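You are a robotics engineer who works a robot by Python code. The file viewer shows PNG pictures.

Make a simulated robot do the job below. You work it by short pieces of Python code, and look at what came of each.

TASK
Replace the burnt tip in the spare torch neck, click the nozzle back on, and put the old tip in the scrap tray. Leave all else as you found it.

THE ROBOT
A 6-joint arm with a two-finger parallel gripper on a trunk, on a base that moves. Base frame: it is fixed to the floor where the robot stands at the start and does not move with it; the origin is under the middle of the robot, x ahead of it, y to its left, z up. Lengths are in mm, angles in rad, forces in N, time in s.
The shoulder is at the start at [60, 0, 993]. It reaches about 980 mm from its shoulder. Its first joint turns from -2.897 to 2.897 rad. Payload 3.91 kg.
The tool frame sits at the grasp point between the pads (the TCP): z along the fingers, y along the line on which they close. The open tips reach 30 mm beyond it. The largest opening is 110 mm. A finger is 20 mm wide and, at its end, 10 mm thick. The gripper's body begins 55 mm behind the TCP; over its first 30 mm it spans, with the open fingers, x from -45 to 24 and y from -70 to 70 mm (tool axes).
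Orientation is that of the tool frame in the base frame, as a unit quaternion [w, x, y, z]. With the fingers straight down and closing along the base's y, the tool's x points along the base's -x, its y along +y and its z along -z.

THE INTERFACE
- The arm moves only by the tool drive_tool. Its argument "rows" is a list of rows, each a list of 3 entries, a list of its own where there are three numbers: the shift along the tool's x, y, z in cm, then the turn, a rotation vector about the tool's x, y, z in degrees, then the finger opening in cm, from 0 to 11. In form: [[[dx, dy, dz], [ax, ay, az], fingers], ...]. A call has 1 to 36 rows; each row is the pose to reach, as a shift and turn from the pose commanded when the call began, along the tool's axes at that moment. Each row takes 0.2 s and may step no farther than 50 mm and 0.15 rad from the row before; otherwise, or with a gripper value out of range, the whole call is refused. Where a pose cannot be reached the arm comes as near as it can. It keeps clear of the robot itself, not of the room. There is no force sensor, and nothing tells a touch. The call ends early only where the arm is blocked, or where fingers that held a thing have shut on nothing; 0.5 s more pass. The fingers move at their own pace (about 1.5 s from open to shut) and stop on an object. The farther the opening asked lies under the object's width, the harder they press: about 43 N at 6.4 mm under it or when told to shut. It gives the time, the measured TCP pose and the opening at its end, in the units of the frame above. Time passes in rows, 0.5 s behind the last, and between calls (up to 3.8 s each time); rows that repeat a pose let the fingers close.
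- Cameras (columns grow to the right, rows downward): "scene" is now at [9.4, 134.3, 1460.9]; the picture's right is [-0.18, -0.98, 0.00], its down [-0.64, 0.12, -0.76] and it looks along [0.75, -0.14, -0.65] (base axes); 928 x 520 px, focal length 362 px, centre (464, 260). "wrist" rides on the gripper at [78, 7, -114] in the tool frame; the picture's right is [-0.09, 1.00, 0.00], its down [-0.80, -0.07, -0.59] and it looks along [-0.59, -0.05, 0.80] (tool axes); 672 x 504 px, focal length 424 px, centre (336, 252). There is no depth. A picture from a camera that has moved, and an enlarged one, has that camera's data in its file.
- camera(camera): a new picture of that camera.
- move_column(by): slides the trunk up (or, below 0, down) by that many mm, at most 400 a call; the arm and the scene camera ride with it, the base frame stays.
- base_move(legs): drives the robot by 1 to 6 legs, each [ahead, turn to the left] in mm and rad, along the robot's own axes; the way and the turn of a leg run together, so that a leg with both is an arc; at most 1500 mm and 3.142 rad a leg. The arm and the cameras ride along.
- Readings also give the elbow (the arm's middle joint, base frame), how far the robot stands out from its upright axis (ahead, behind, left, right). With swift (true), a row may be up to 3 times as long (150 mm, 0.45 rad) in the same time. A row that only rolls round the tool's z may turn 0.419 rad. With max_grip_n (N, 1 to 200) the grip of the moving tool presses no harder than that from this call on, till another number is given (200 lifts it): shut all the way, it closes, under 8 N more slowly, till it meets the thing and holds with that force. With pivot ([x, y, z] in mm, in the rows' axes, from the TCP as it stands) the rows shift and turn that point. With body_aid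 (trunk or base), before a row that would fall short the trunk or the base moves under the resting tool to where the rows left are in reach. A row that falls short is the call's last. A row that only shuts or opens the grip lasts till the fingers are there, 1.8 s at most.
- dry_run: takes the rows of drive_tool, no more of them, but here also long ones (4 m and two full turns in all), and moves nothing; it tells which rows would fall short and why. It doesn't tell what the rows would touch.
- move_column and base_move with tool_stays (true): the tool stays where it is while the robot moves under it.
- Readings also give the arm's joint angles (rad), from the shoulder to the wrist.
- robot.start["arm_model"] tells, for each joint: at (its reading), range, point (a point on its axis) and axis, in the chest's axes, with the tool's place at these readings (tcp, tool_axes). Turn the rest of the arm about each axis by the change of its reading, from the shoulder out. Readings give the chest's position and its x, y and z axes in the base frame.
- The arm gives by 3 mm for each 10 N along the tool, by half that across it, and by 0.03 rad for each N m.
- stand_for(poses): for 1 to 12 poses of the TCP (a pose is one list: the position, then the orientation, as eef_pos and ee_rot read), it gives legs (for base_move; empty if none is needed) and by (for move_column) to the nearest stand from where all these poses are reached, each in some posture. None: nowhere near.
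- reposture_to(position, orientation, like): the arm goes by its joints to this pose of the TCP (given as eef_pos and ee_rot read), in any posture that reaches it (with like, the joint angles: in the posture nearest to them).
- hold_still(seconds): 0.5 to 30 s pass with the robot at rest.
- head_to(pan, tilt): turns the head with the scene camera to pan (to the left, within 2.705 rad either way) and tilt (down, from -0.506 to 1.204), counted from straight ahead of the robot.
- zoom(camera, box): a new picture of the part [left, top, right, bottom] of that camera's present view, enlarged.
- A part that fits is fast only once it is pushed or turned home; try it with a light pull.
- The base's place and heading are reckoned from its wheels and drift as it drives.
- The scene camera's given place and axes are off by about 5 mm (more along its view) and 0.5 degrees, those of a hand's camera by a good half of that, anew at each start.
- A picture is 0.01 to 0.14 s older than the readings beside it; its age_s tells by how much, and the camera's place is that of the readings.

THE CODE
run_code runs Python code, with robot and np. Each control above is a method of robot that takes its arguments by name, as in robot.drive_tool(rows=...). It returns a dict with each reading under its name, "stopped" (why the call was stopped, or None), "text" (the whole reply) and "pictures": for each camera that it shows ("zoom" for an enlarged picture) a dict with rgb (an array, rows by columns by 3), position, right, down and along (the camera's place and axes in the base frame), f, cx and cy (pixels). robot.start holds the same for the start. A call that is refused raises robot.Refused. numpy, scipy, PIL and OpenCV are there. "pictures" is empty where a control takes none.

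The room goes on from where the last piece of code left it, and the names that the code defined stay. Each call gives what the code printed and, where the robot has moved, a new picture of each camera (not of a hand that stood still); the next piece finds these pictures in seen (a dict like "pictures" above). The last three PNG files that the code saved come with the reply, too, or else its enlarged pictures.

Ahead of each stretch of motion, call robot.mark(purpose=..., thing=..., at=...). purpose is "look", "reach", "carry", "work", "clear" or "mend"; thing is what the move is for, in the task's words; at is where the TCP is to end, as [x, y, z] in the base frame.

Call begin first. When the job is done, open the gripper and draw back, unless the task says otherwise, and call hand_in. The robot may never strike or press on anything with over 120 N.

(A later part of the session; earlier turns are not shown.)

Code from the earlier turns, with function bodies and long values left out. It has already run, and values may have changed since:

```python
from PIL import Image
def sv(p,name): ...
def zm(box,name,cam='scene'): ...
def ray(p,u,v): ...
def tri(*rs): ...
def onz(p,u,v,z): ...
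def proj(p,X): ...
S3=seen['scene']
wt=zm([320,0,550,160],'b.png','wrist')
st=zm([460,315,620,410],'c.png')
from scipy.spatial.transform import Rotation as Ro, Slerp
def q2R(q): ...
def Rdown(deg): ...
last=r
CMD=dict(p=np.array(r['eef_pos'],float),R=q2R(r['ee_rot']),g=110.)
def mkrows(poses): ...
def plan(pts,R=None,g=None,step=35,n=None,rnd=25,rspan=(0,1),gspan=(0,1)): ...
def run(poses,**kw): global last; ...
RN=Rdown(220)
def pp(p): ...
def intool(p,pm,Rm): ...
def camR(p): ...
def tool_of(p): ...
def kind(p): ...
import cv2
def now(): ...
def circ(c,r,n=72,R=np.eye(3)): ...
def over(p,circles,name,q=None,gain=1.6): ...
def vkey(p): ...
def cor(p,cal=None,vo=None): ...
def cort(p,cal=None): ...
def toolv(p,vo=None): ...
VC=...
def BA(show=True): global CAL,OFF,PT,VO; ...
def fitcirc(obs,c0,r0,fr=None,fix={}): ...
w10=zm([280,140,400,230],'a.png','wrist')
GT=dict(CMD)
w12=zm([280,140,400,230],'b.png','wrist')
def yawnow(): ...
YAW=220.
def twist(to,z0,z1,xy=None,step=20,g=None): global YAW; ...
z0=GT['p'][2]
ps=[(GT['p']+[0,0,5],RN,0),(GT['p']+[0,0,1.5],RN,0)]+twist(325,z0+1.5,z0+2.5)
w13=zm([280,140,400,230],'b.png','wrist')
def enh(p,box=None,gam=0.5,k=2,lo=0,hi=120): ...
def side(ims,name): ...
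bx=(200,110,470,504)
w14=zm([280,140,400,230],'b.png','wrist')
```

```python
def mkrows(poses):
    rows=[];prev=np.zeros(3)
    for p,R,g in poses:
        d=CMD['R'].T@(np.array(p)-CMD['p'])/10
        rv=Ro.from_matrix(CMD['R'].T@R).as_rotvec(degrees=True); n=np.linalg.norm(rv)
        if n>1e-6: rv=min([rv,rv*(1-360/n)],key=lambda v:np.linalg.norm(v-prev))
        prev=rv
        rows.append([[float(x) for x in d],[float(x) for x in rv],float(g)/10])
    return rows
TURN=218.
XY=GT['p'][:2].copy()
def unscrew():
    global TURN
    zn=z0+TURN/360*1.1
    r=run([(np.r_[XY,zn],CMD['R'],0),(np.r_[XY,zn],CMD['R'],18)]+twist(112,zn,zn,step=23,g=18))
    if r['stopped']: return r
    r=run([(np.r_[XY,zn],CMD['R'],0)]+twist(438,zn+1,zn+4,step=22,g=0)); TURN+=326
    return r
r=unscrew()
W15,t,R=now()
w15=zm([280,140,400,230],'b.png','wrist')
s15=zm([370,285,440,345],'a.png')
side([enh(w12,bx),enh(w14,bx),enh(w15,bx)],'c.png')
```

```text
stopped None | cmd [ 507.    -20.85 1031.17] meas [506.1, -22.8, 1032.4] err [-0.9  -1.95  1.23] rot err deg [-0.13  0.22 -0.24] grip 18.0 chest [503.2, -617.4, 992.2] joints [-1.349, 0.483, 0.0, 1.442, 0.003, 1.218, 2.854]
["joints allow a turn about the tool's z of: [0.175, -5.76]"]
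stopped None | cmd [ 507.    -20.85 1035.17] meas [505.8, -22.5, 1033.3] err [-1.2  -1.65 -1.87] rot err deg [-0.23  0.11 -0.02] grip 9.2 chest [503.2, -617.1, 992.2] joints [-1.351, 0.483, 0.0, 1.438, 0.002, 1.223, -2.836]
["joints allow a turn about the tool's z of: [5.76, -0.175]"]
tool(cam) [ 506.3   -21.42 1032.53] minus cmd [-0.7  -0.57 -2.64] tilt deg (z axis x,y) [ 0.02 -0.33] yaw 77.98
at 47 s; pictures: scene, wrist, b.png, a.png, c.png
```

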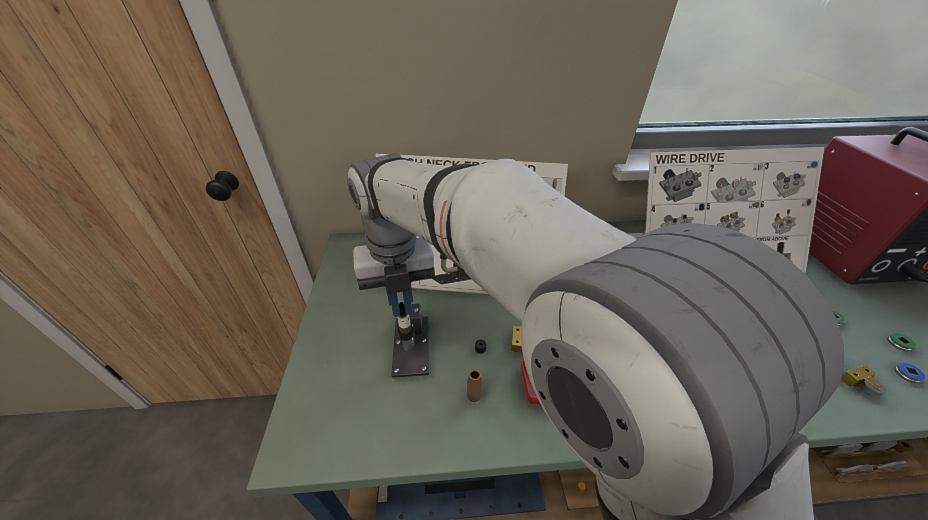

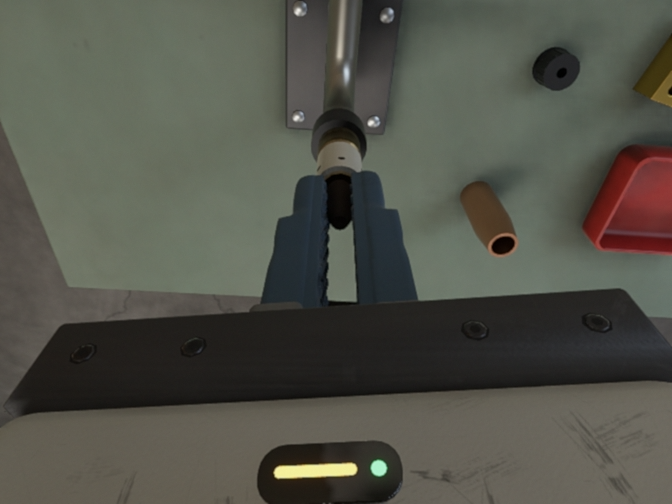

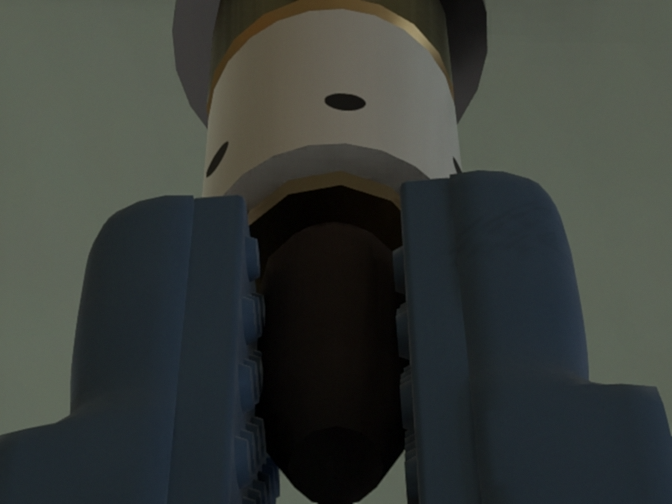

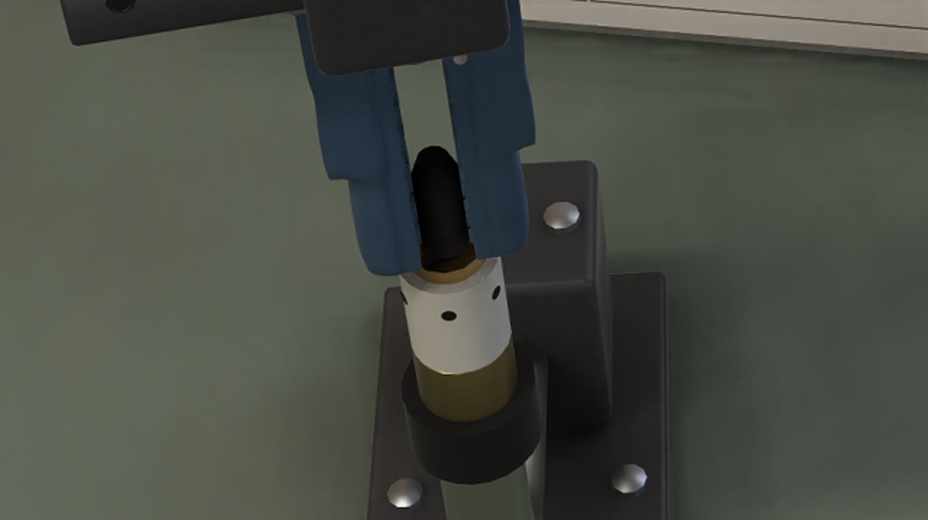

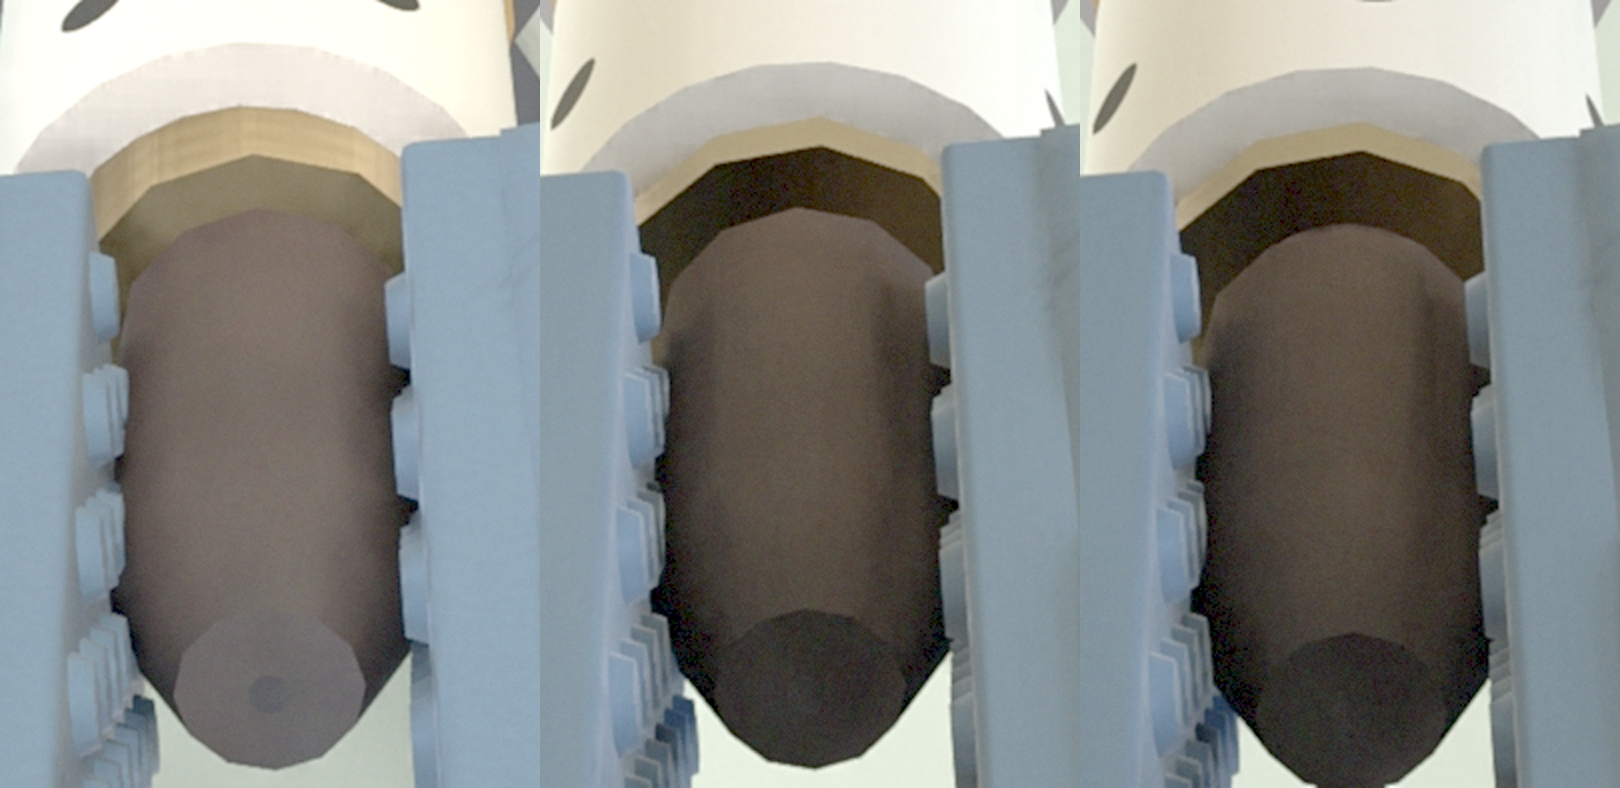

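```python
r=unscrew()
W16,t,R=now()
w16=zm([280,140,400,230],'b.png','wrist')
s16=zm([370,285,440,345],'a.png')
side([enh(w14,bx),enh(w15,bx),enh(w16,bx)],'c.png')
```

```text
stopped None | cmd [ 507.    -20.85 1032.16] meas [507.1, -22.3, 1031.2] err [ 0.1  -1.45 -0.96] rot err deg [ 0.13  0.19 -0.14] grip 18.1 chest [503.2, -617.4, 992.2] joints [-1.349, 0.482, 0.0, 1.443, 0.003, 1.215, 2.852]
["joints allow a turn about the tool's z of: [0.175, -5.76]"]
stopped None | cmd [ 507.    -20.85 1036.16] meas [506.2, -21.3, 1032.9] err [-0.8  -0.45 -3.26] rot err deg [-0.32  0.03  0.23] grip 8.6 chest [502.9, -617.1, 992.2] joints [-1.349, 0.483, 0.0, 1.438, 0.003, 1.225, -2.845]
["joints allow a turn about the tool's z of: [5.76, -0.175]"]
tool(cam) [ 506.4   -21.54 1033.52] minus cmd [-0.6  -0.69 -2.64] tilt deg (z axis x,y) [-0.08 -0.45] yaw 78.21
at 55 s; pictures: scene, wrist, b.png, a.png, c.png
```

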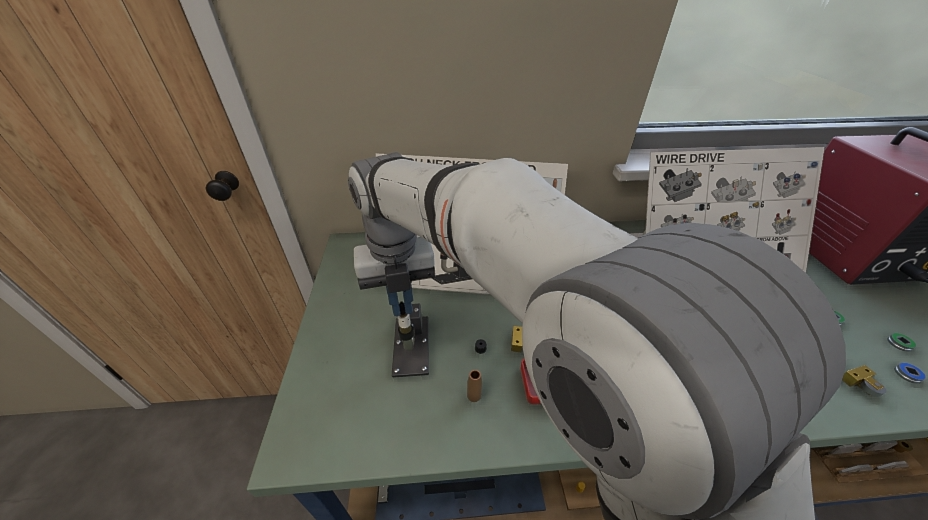

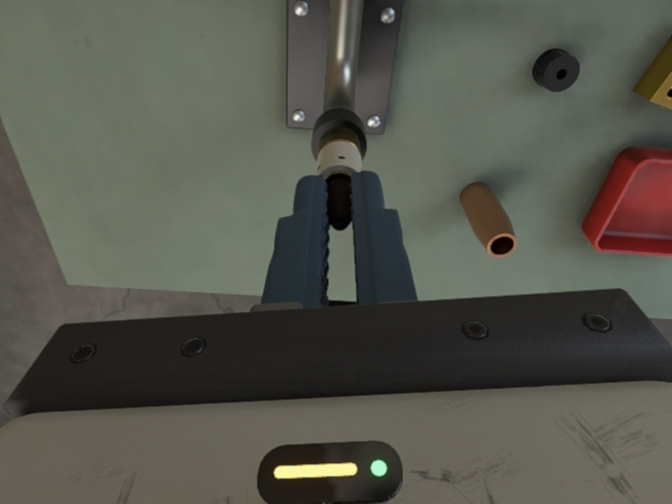

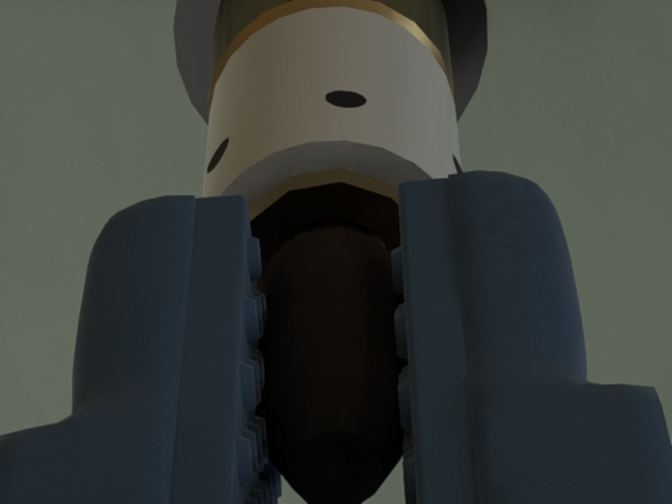

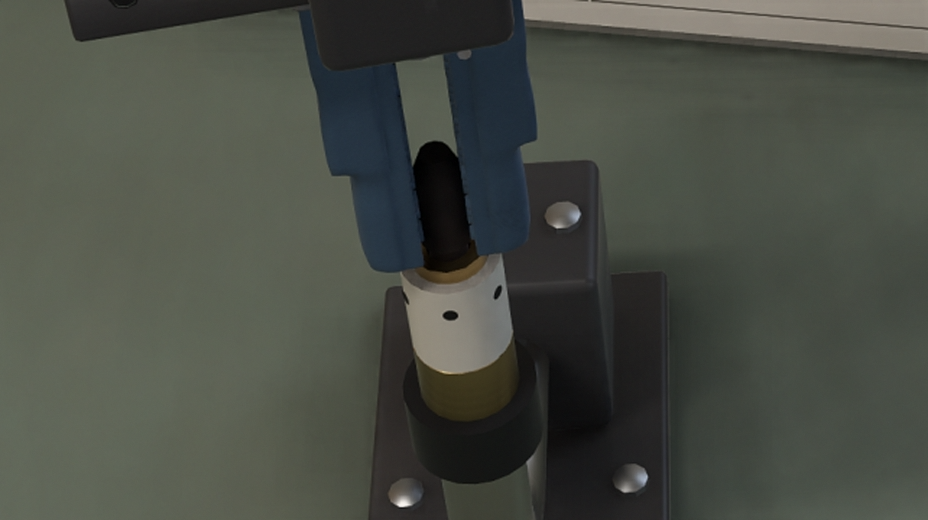

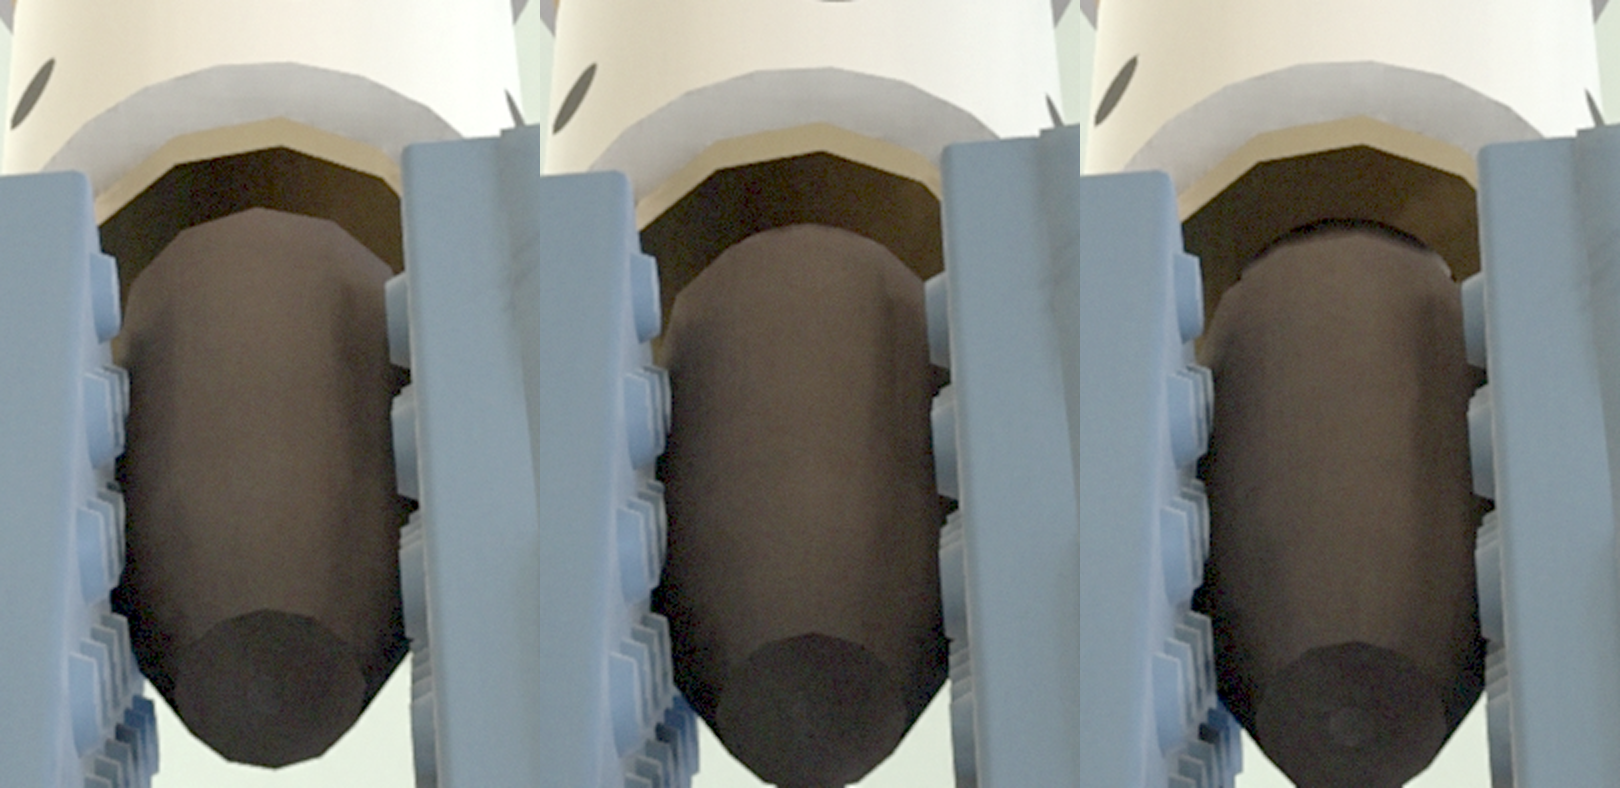

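```python
def unscrew():
    global TURN
    zn=z0+TURN/360*1.25
    r=run([(np.r_[XY,zn],CMD['R'],0),(np.r_[XY,zn],CMD['R'],18)]+twist(112,zn,zn,step=23,g=18))
    if r['stopped']: return r
    r=run([(np.r_[XY,zn],CMD['R'],0)]+twist(438,zn+1,zn+4.5,step=22,g=0)); TURN+=326
    return r
r=unscrew()
W17,t,R=now()
w17=zm([280,140,400,230],'b.png','wrist')
s17=zm([370,285,440,345],'a.png')
side([enh(w15,bx),enh(w16,bx),enh(w17,bx)],'c.png')
```

```text
stopped None | cmd [ 507.    -20.85 1033.52] meas [505.0, -22.0, 1033.0] err [-2.   -1.15 -0.52] rot err deg [-0.03  0.16 -0.08] grip 17.9 chest [503.2, -617.3, 992.2] joints [-1.349, 0.485, 0.0, 1.436, 0.003, 1.222, 2.85]
["joints allow a turn about the tool's z of: [0.175, -5.76]"]
stopped None | cmd [ 507.    -20.85 1038.02] meas [505.9, -22.6, 1033.7] err [-1.1  -1.75 -4.32] rot err deg [-0.23  0.11  0.39] grip 8.8 chest [503.0, -616.7, 992.1] joints [-1.349, 0.483, 0.0, 1.435, 0.003, 1.229, -2.845]
["joints allow a turn about the tool's z of: [5.76, -0.175]"]
tool(cam) [ 505.4   -20.91 1035.53] minus cmd [-1.6  -0.06 -2.49] tilt deg (z axis x,y) [-0.1 -0.3] yaw 78.39
at 64 s; pictures: scene, wrist, b.png, a.png, c.png
```

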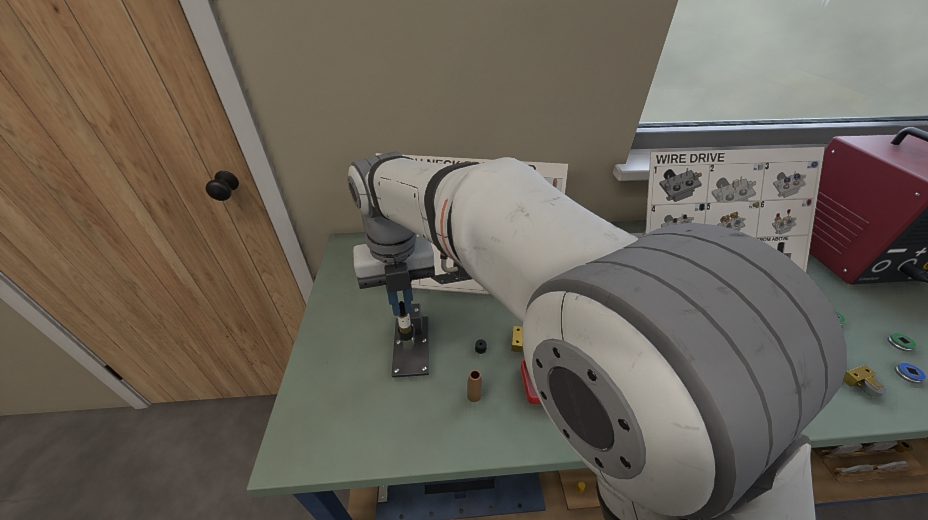

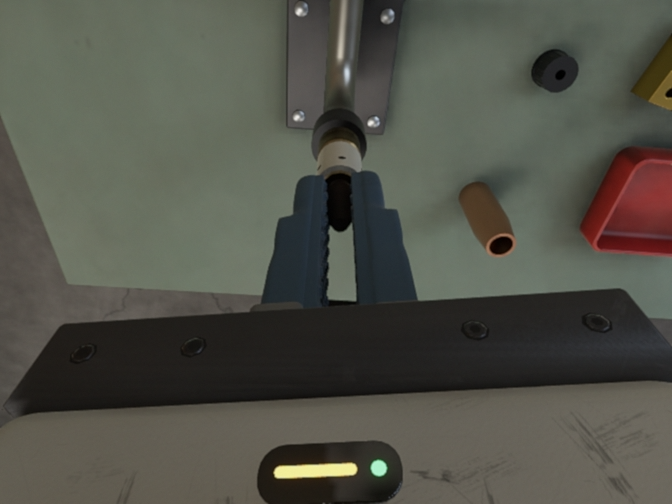

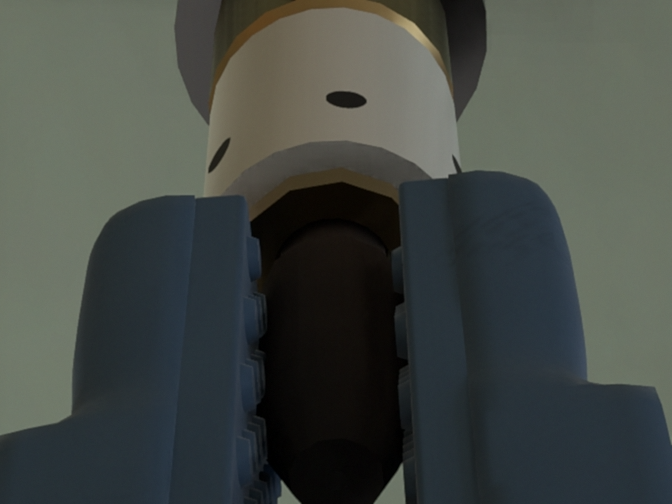

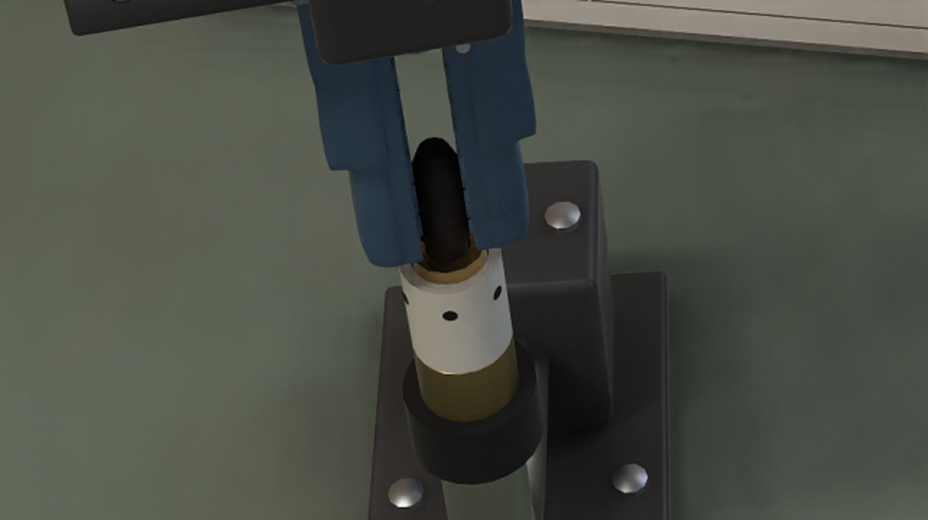

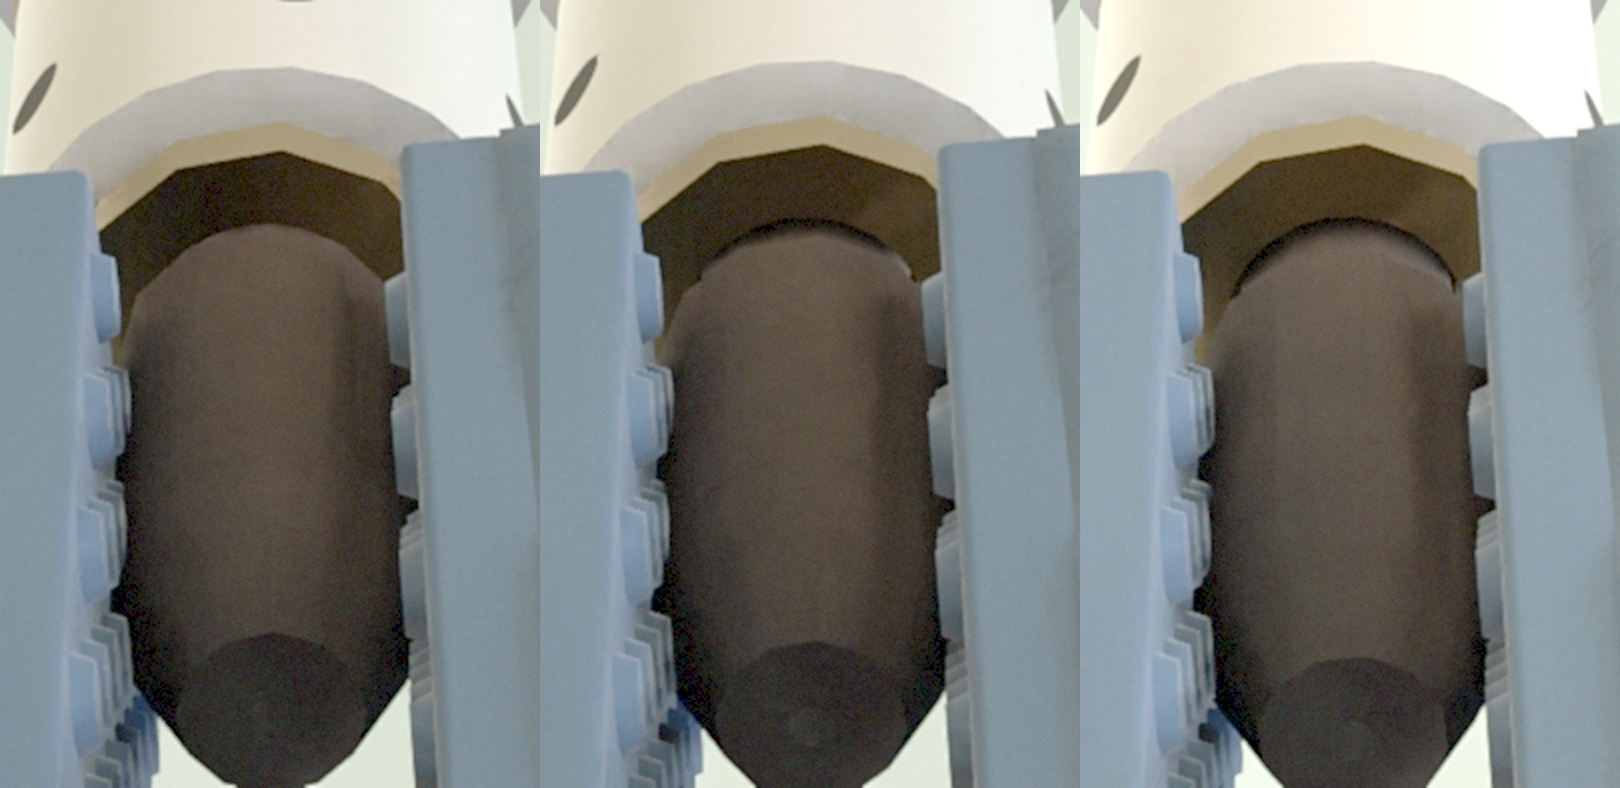

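```python
zn=z0+5.0
r=run([(np.r_[XY,zn],CMD['R'],0),(np.r_[XY,zn],CMD['R'],18)]+twist(112,zn,zn,step=23,g=18))
W18o,t,R=now(); w18o=zm([280,150,400,240],'d.png','wrist'); s18o=zm([370,285,440,345],'d.png')
r=run([(np.r_[XY,zn],CMD['R'],0)]+twist(438,zn+1,zn+5,step=22,g=0)); TURN+=326
W18,t,R=now()
w18=zm([280,140,400,230],'b.png','wrist')
s18=zm([370,285,440,345],'a.png')
side([enh(w17,bx),enh(w18o,bx),enh(w18,bx)],'c.png')
```

```text
stopped None | cmd [ 507.    -20.85 1035.5 ] meas [505.6, -21.7, 1035.4] err [-1.4  -0.85 -0.1 ] rot err deg [-0.06  0.32 -0.08] grip 17.5 chest [503.2, -617.4, 992.2] joints [-1.349, 0.482, 0.0, 1.435, 0.007, 1.225, 2.848]
["joints allow a turn about the tool's z of: [0.0, -5.76]"]
tool(cam) [ 506.55  -19.65 1037.22] minus cmd [-0.45  1.2   1.72] tilt deg (z axis x,y) [-0.3  -0.11] yaw 111.96
stopped None | cmd [ 507.    -20.85 1040.5 ] meas [505.6, -21.4, 1040.6] err [-1.4  -0.55  0.1 ] rot err deg [-0.02 -0.16  0.23] grip 8.6 chest [503.2, -617.4, 992.2] joints [-1.351, 0.48, 0.0, 1.421, -0.002, 1.241, -2.838]
["joints allow a turn about the tool's z of: [5.76, -0.175]"]
tool(cam) [ 505.69  -19.2  1041.45] minus cmd [-1.31  1.65  0.95] tilt deg (z axis x,y) [ 0.22 -0.02] yaw 78.21
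at 72 s; pictures: scene, wrist, b.png, a.png, c.png
```

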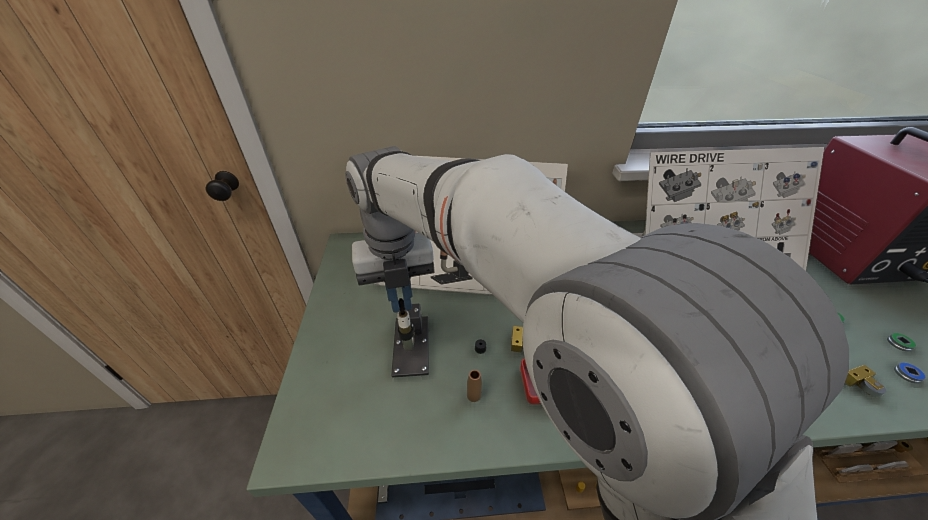

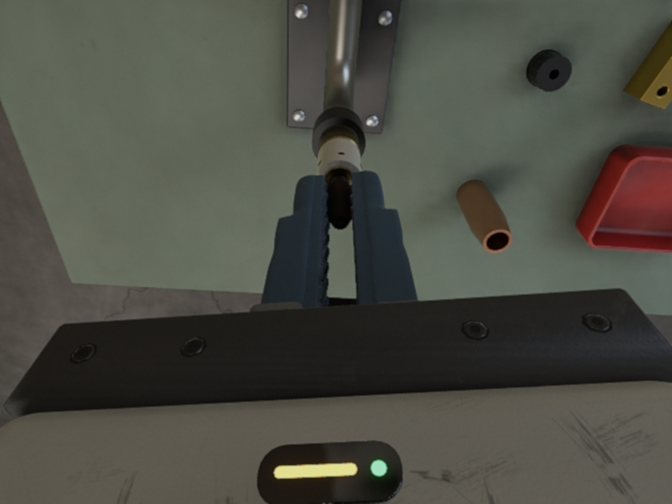

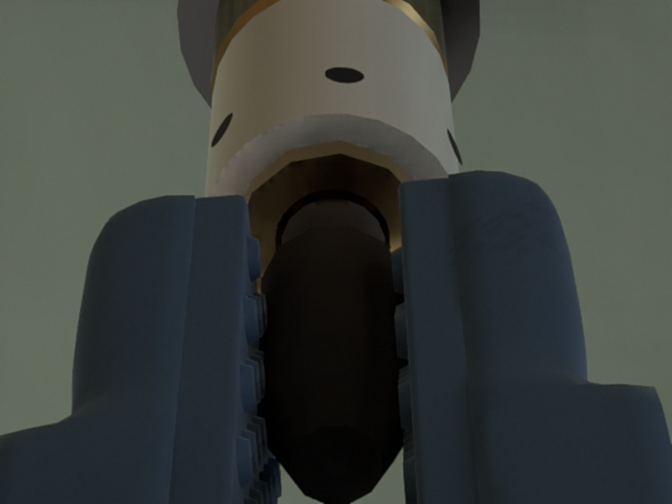

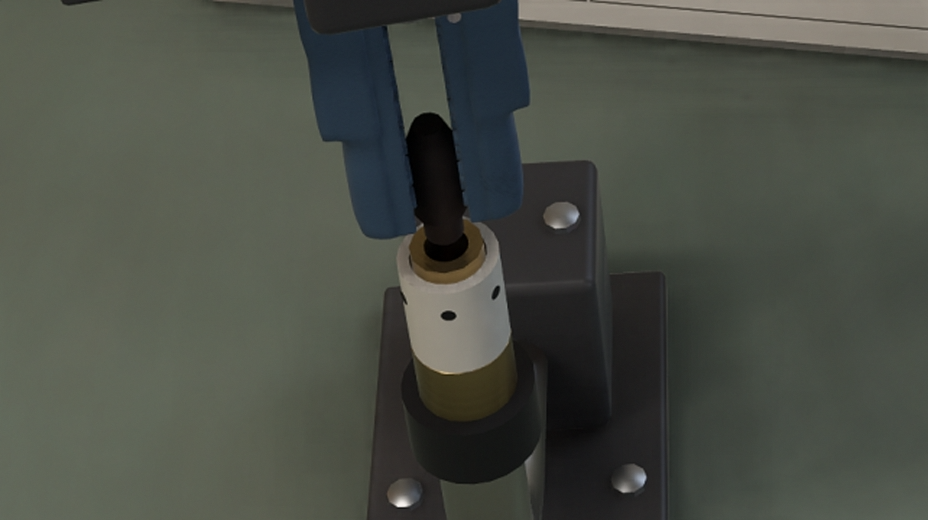

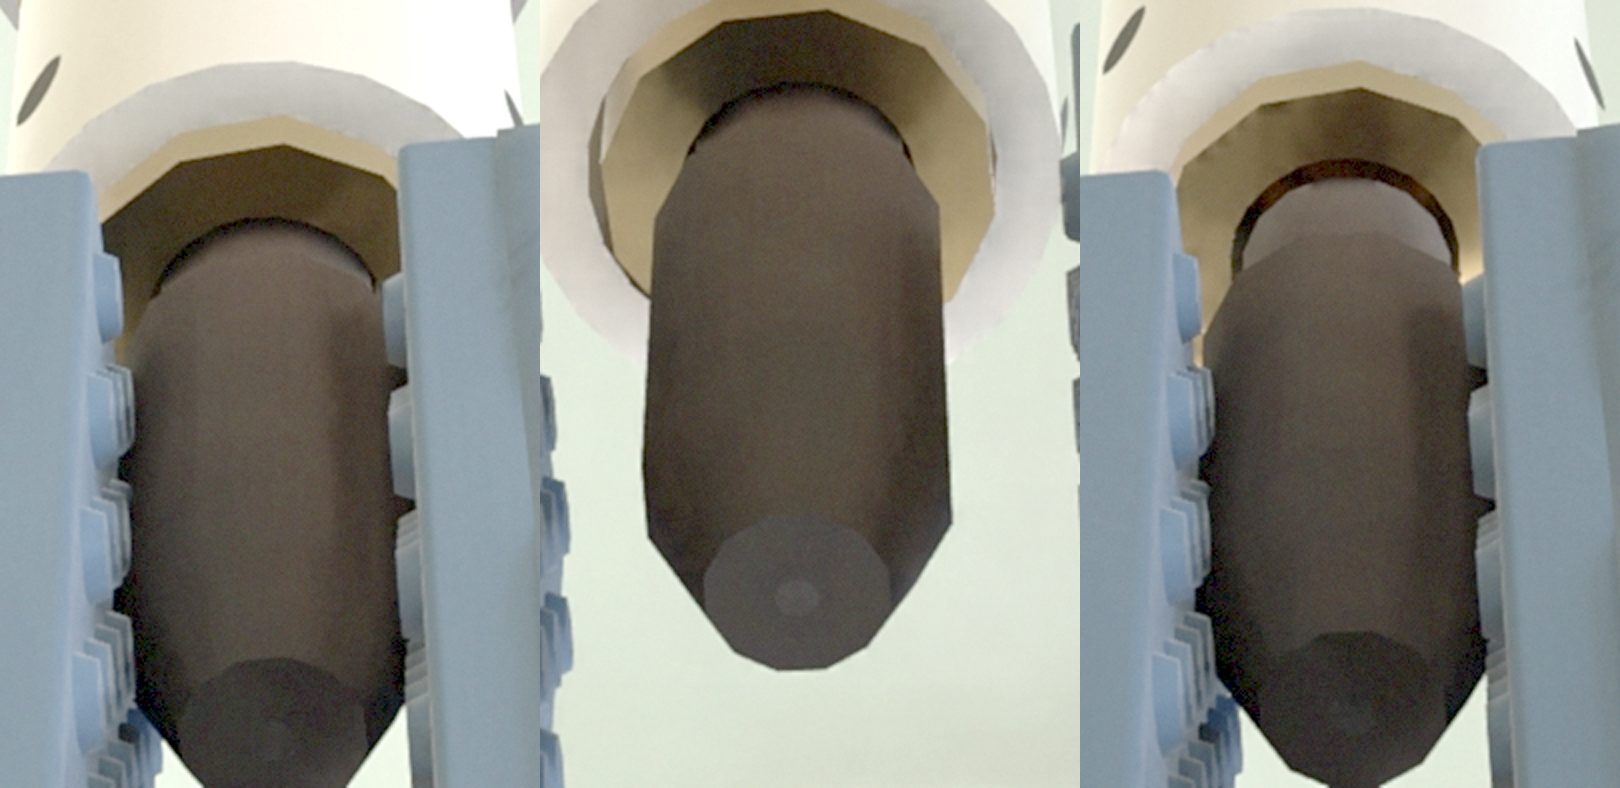

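```python
w18f=zm([280,150,400,240],'d.png','wrist'); w18b=zm([240,0,450,158],'a.png','wrist')
GT2=dict(CMD)
tc=np.array([onz(cor(st),u,v,876) for u,v in [(365,237),(665,222),(738,427),(408,450)]]);print(tc,tc.mean(0))
tw=np.array([onz(cor(wt),u,v,876) for u,v in [(362,180),(178,416),(22,305),(197,38)]]);print(tw,tw.mean(0))
A=onz(cor(S3),375,285,851);B=onz(cor(S3),553,299,851);e=(B-A)/np.linalg.norm(B-A);print(A,B,e)
o,d=ray(cor(S3),567,164); Ct=o+d*((B-o)@e)/(d@e); print('card top right',Ct, 'tip from edge',(PT['tiptop']-B)@e)
print(robot.dry_run(rows=mkrows([([507,-21,1070],Rdown(438),0),([725,-178,980],Rdown(385),0),([725,-178,898],Rdown(385),0),([725,-178,980],Rdown(385),25),([940,-22,980],Rdown(330),25),([940,-22,896],Rdown(330),25)]))['text'])
```

```text
[[ 694.61 -119.9   876.  ]
 [ 791.92 -160.02  876.  ]
 [ 763.41 -230.93  876.  ]
 [ 664.31 -191.76  876.  ]] [ 728.56 -175.65  876.  ]
[[ 692.12 -123.36  876.  ]
 [ 789.43 -161.77  876.  ]
 [ 761.08 -230.46  876.  ]
 [ 663.12 -192.56  876.  ]] [ 726.44 -177.04  876.  ]
[501.12 216.81 851.  ] [857.03  -3.96 851.  ] [ 0.85 -0.53  0.  ]
card top right [ 939.84  129.53 1108.4 ] tip from edge 79.91571444536066
every row is in reach
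at 72 s; pictures: scene, wrist, d.png, a.png
```

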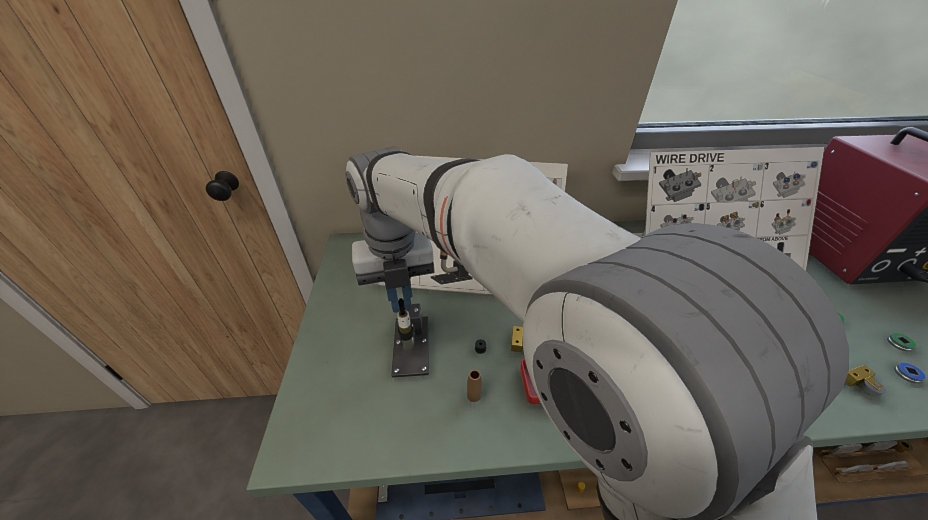

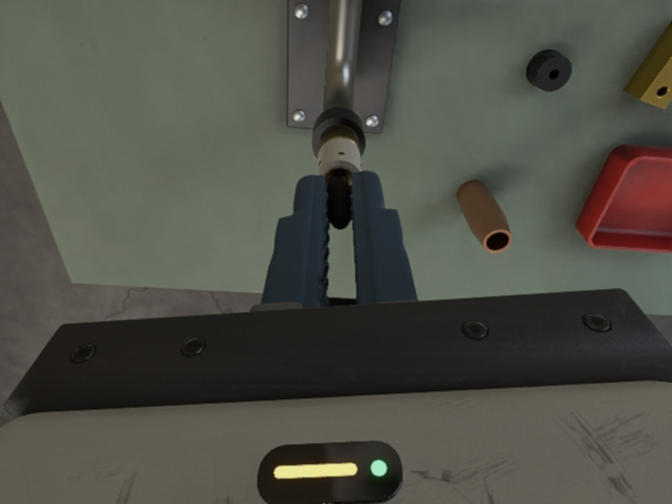

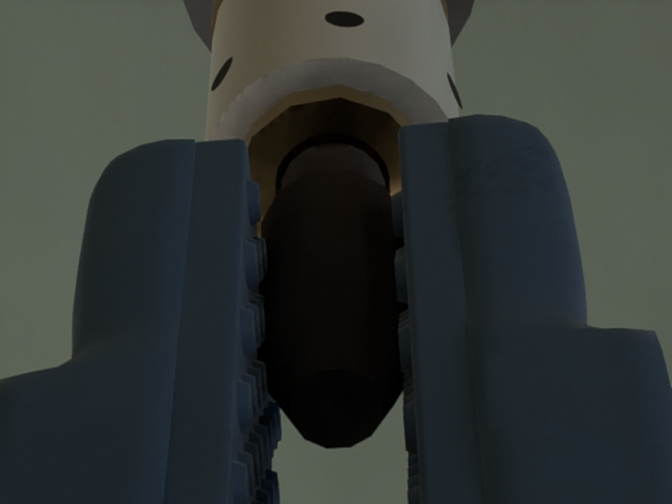

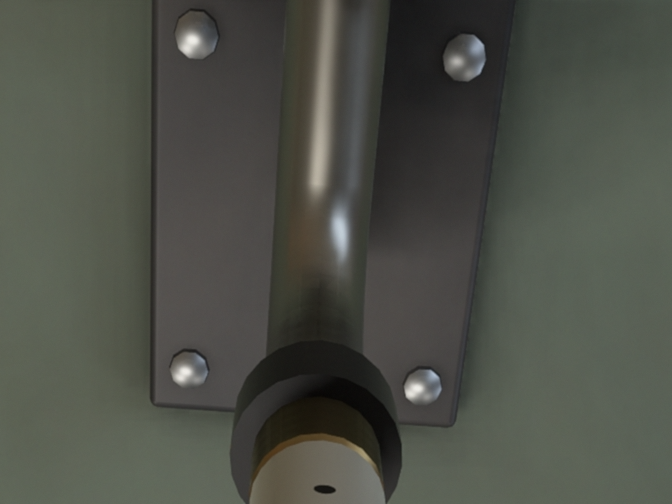

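```python
robot.mark(purpose='carry',thing='old tip (into the scrap tray)',at=[727,-177,897])
r=run(plan([[507,-20.85,1075],[727,-177,1010],[727,-177,897]],R=Rdown(380),rspan=(.08,.85),step=45,rnd=35)); YAW=380.
W19,t,R=now()
s19=zm([370,285,440,345],'a.png')
s19t=zm([490,330,620,415],'b.png')
w19=zm([280,150,400,240],'c.png','wrist')
```

```text
stopped None | cmd [ 727. -177.  897.] meas [726.1, -178.1, 895.6] err [-0.9 -1.1 -1.4] rot err deg [-0.15  0.21  0.04] grip 8.6 chest [503.3, -617.4, 992.2] joints [-0.881, 0.367, 0.0, 2.049, 0.0, 0.731, -2.293]
["joints allow a turn about the tool's z of: [5.236, -0.698]"]
tool(cam) [ 727.48 -177.65  897.59] minus cmd [ 0.48 -0.65  0.59] tilt deg (z axis x,y) [-0.17 -0.21] yaw 19.96
at 76 s; pictures: scene, wrist, a.png, b.png, c.png
```

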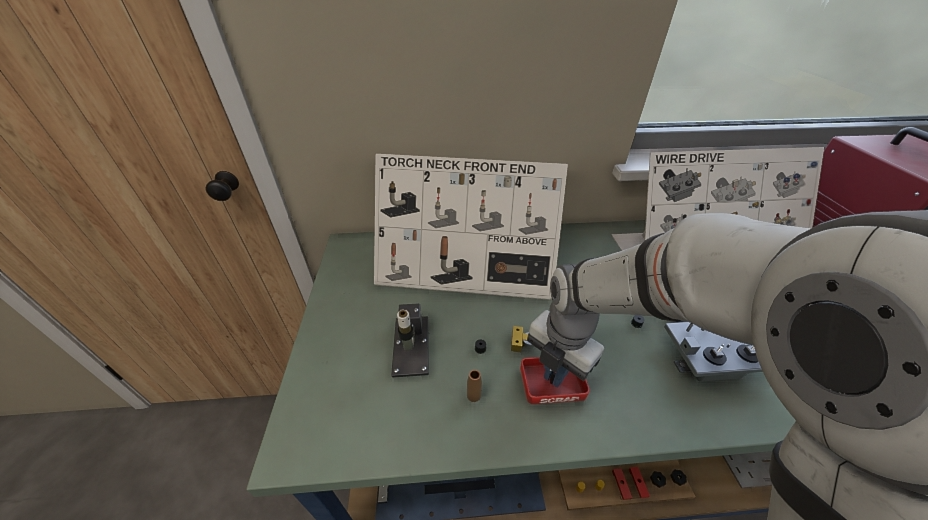

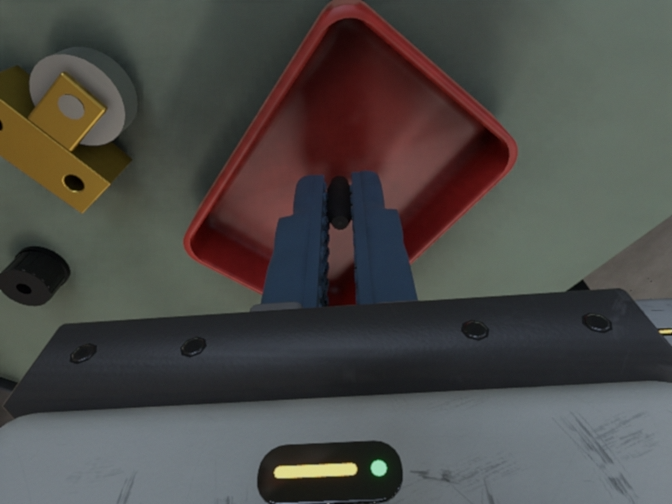

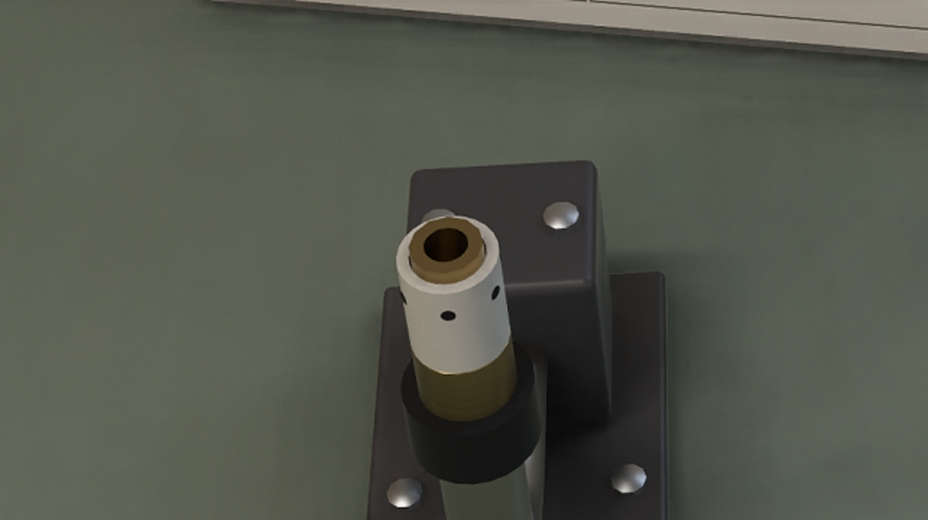

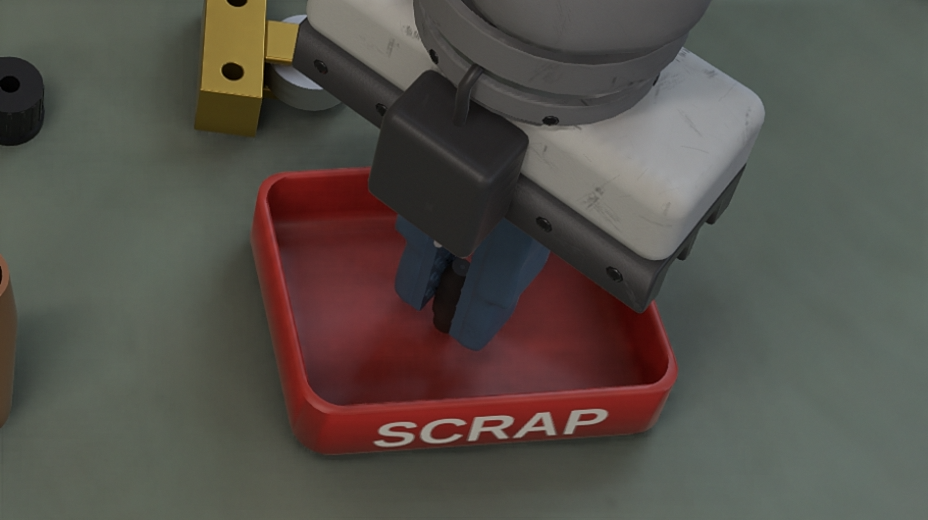

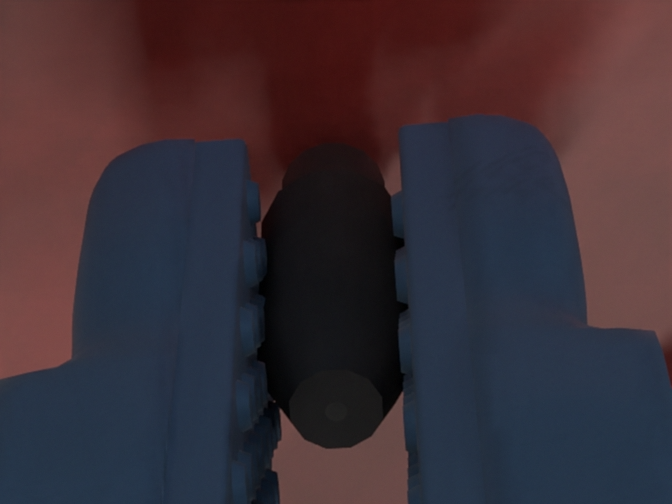

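```python
robot.mark(purpose='clear',thing='old tip',at=[727,-177,960])
r=run([(CMD['p'],CMD['R'],28)])
robot.mark(purpose='reach',thing='new tip',at=[940,-22,897])
r=run(plan([[727,-177,985],[940.5,-21.5,985],[940.5,-21.5,935]],R=Rdown(330),rspan=(.12,.85),step=45,rnd=40)); YAW=330.
W20,t,R=now(); VC.append((W20,CMD['p'].tolist()))
w20=zm([230,70,470,250],'a.png','wrist')
s20=zm([545,255,630,310],'b.png')
s20t=zm([490,330,620,415],'c.png')
```

```text
stopped None | cmd [ 727. -177.  897.] meas [726.2, -178.0, 895.5] err [-0.8 -1.  -1.5] rot err deg [-0.15  0.21  0.04] grip 27.6 chest [503.3, -617.4, 992.2] joints [-0.881, 0.367, 0.0, 2.049, 0.0, 0.731, -2.295]
["joints allow a turn about the tool's z of: [5.236, -0.698]"]
stopped None | cmd [940.5 -21.5 935. ] meas [939.9, -23.1, 933.3] err [-0.6 -1.6 -1.7] rot err deg [-0.02  0.36  0.09] grip 27.6 chest [503.4, -617.4, 992.2] joints [-0.674, 0.86, 0.0, 1.049, 0.003, 1.236, -1.632]
["joints allow a turn about the tool's z of: [4.538, -1.396]"]
tool(cam) [940.99 -23.2  933.91] minus cmd [ 0.49 -1.7  -1.09] tilt deg (z axis x,y) [-0.36 -0.12] yaw 330.08
at 80 s; pictures: scene, wrist, a.png, b.png, c.png
```

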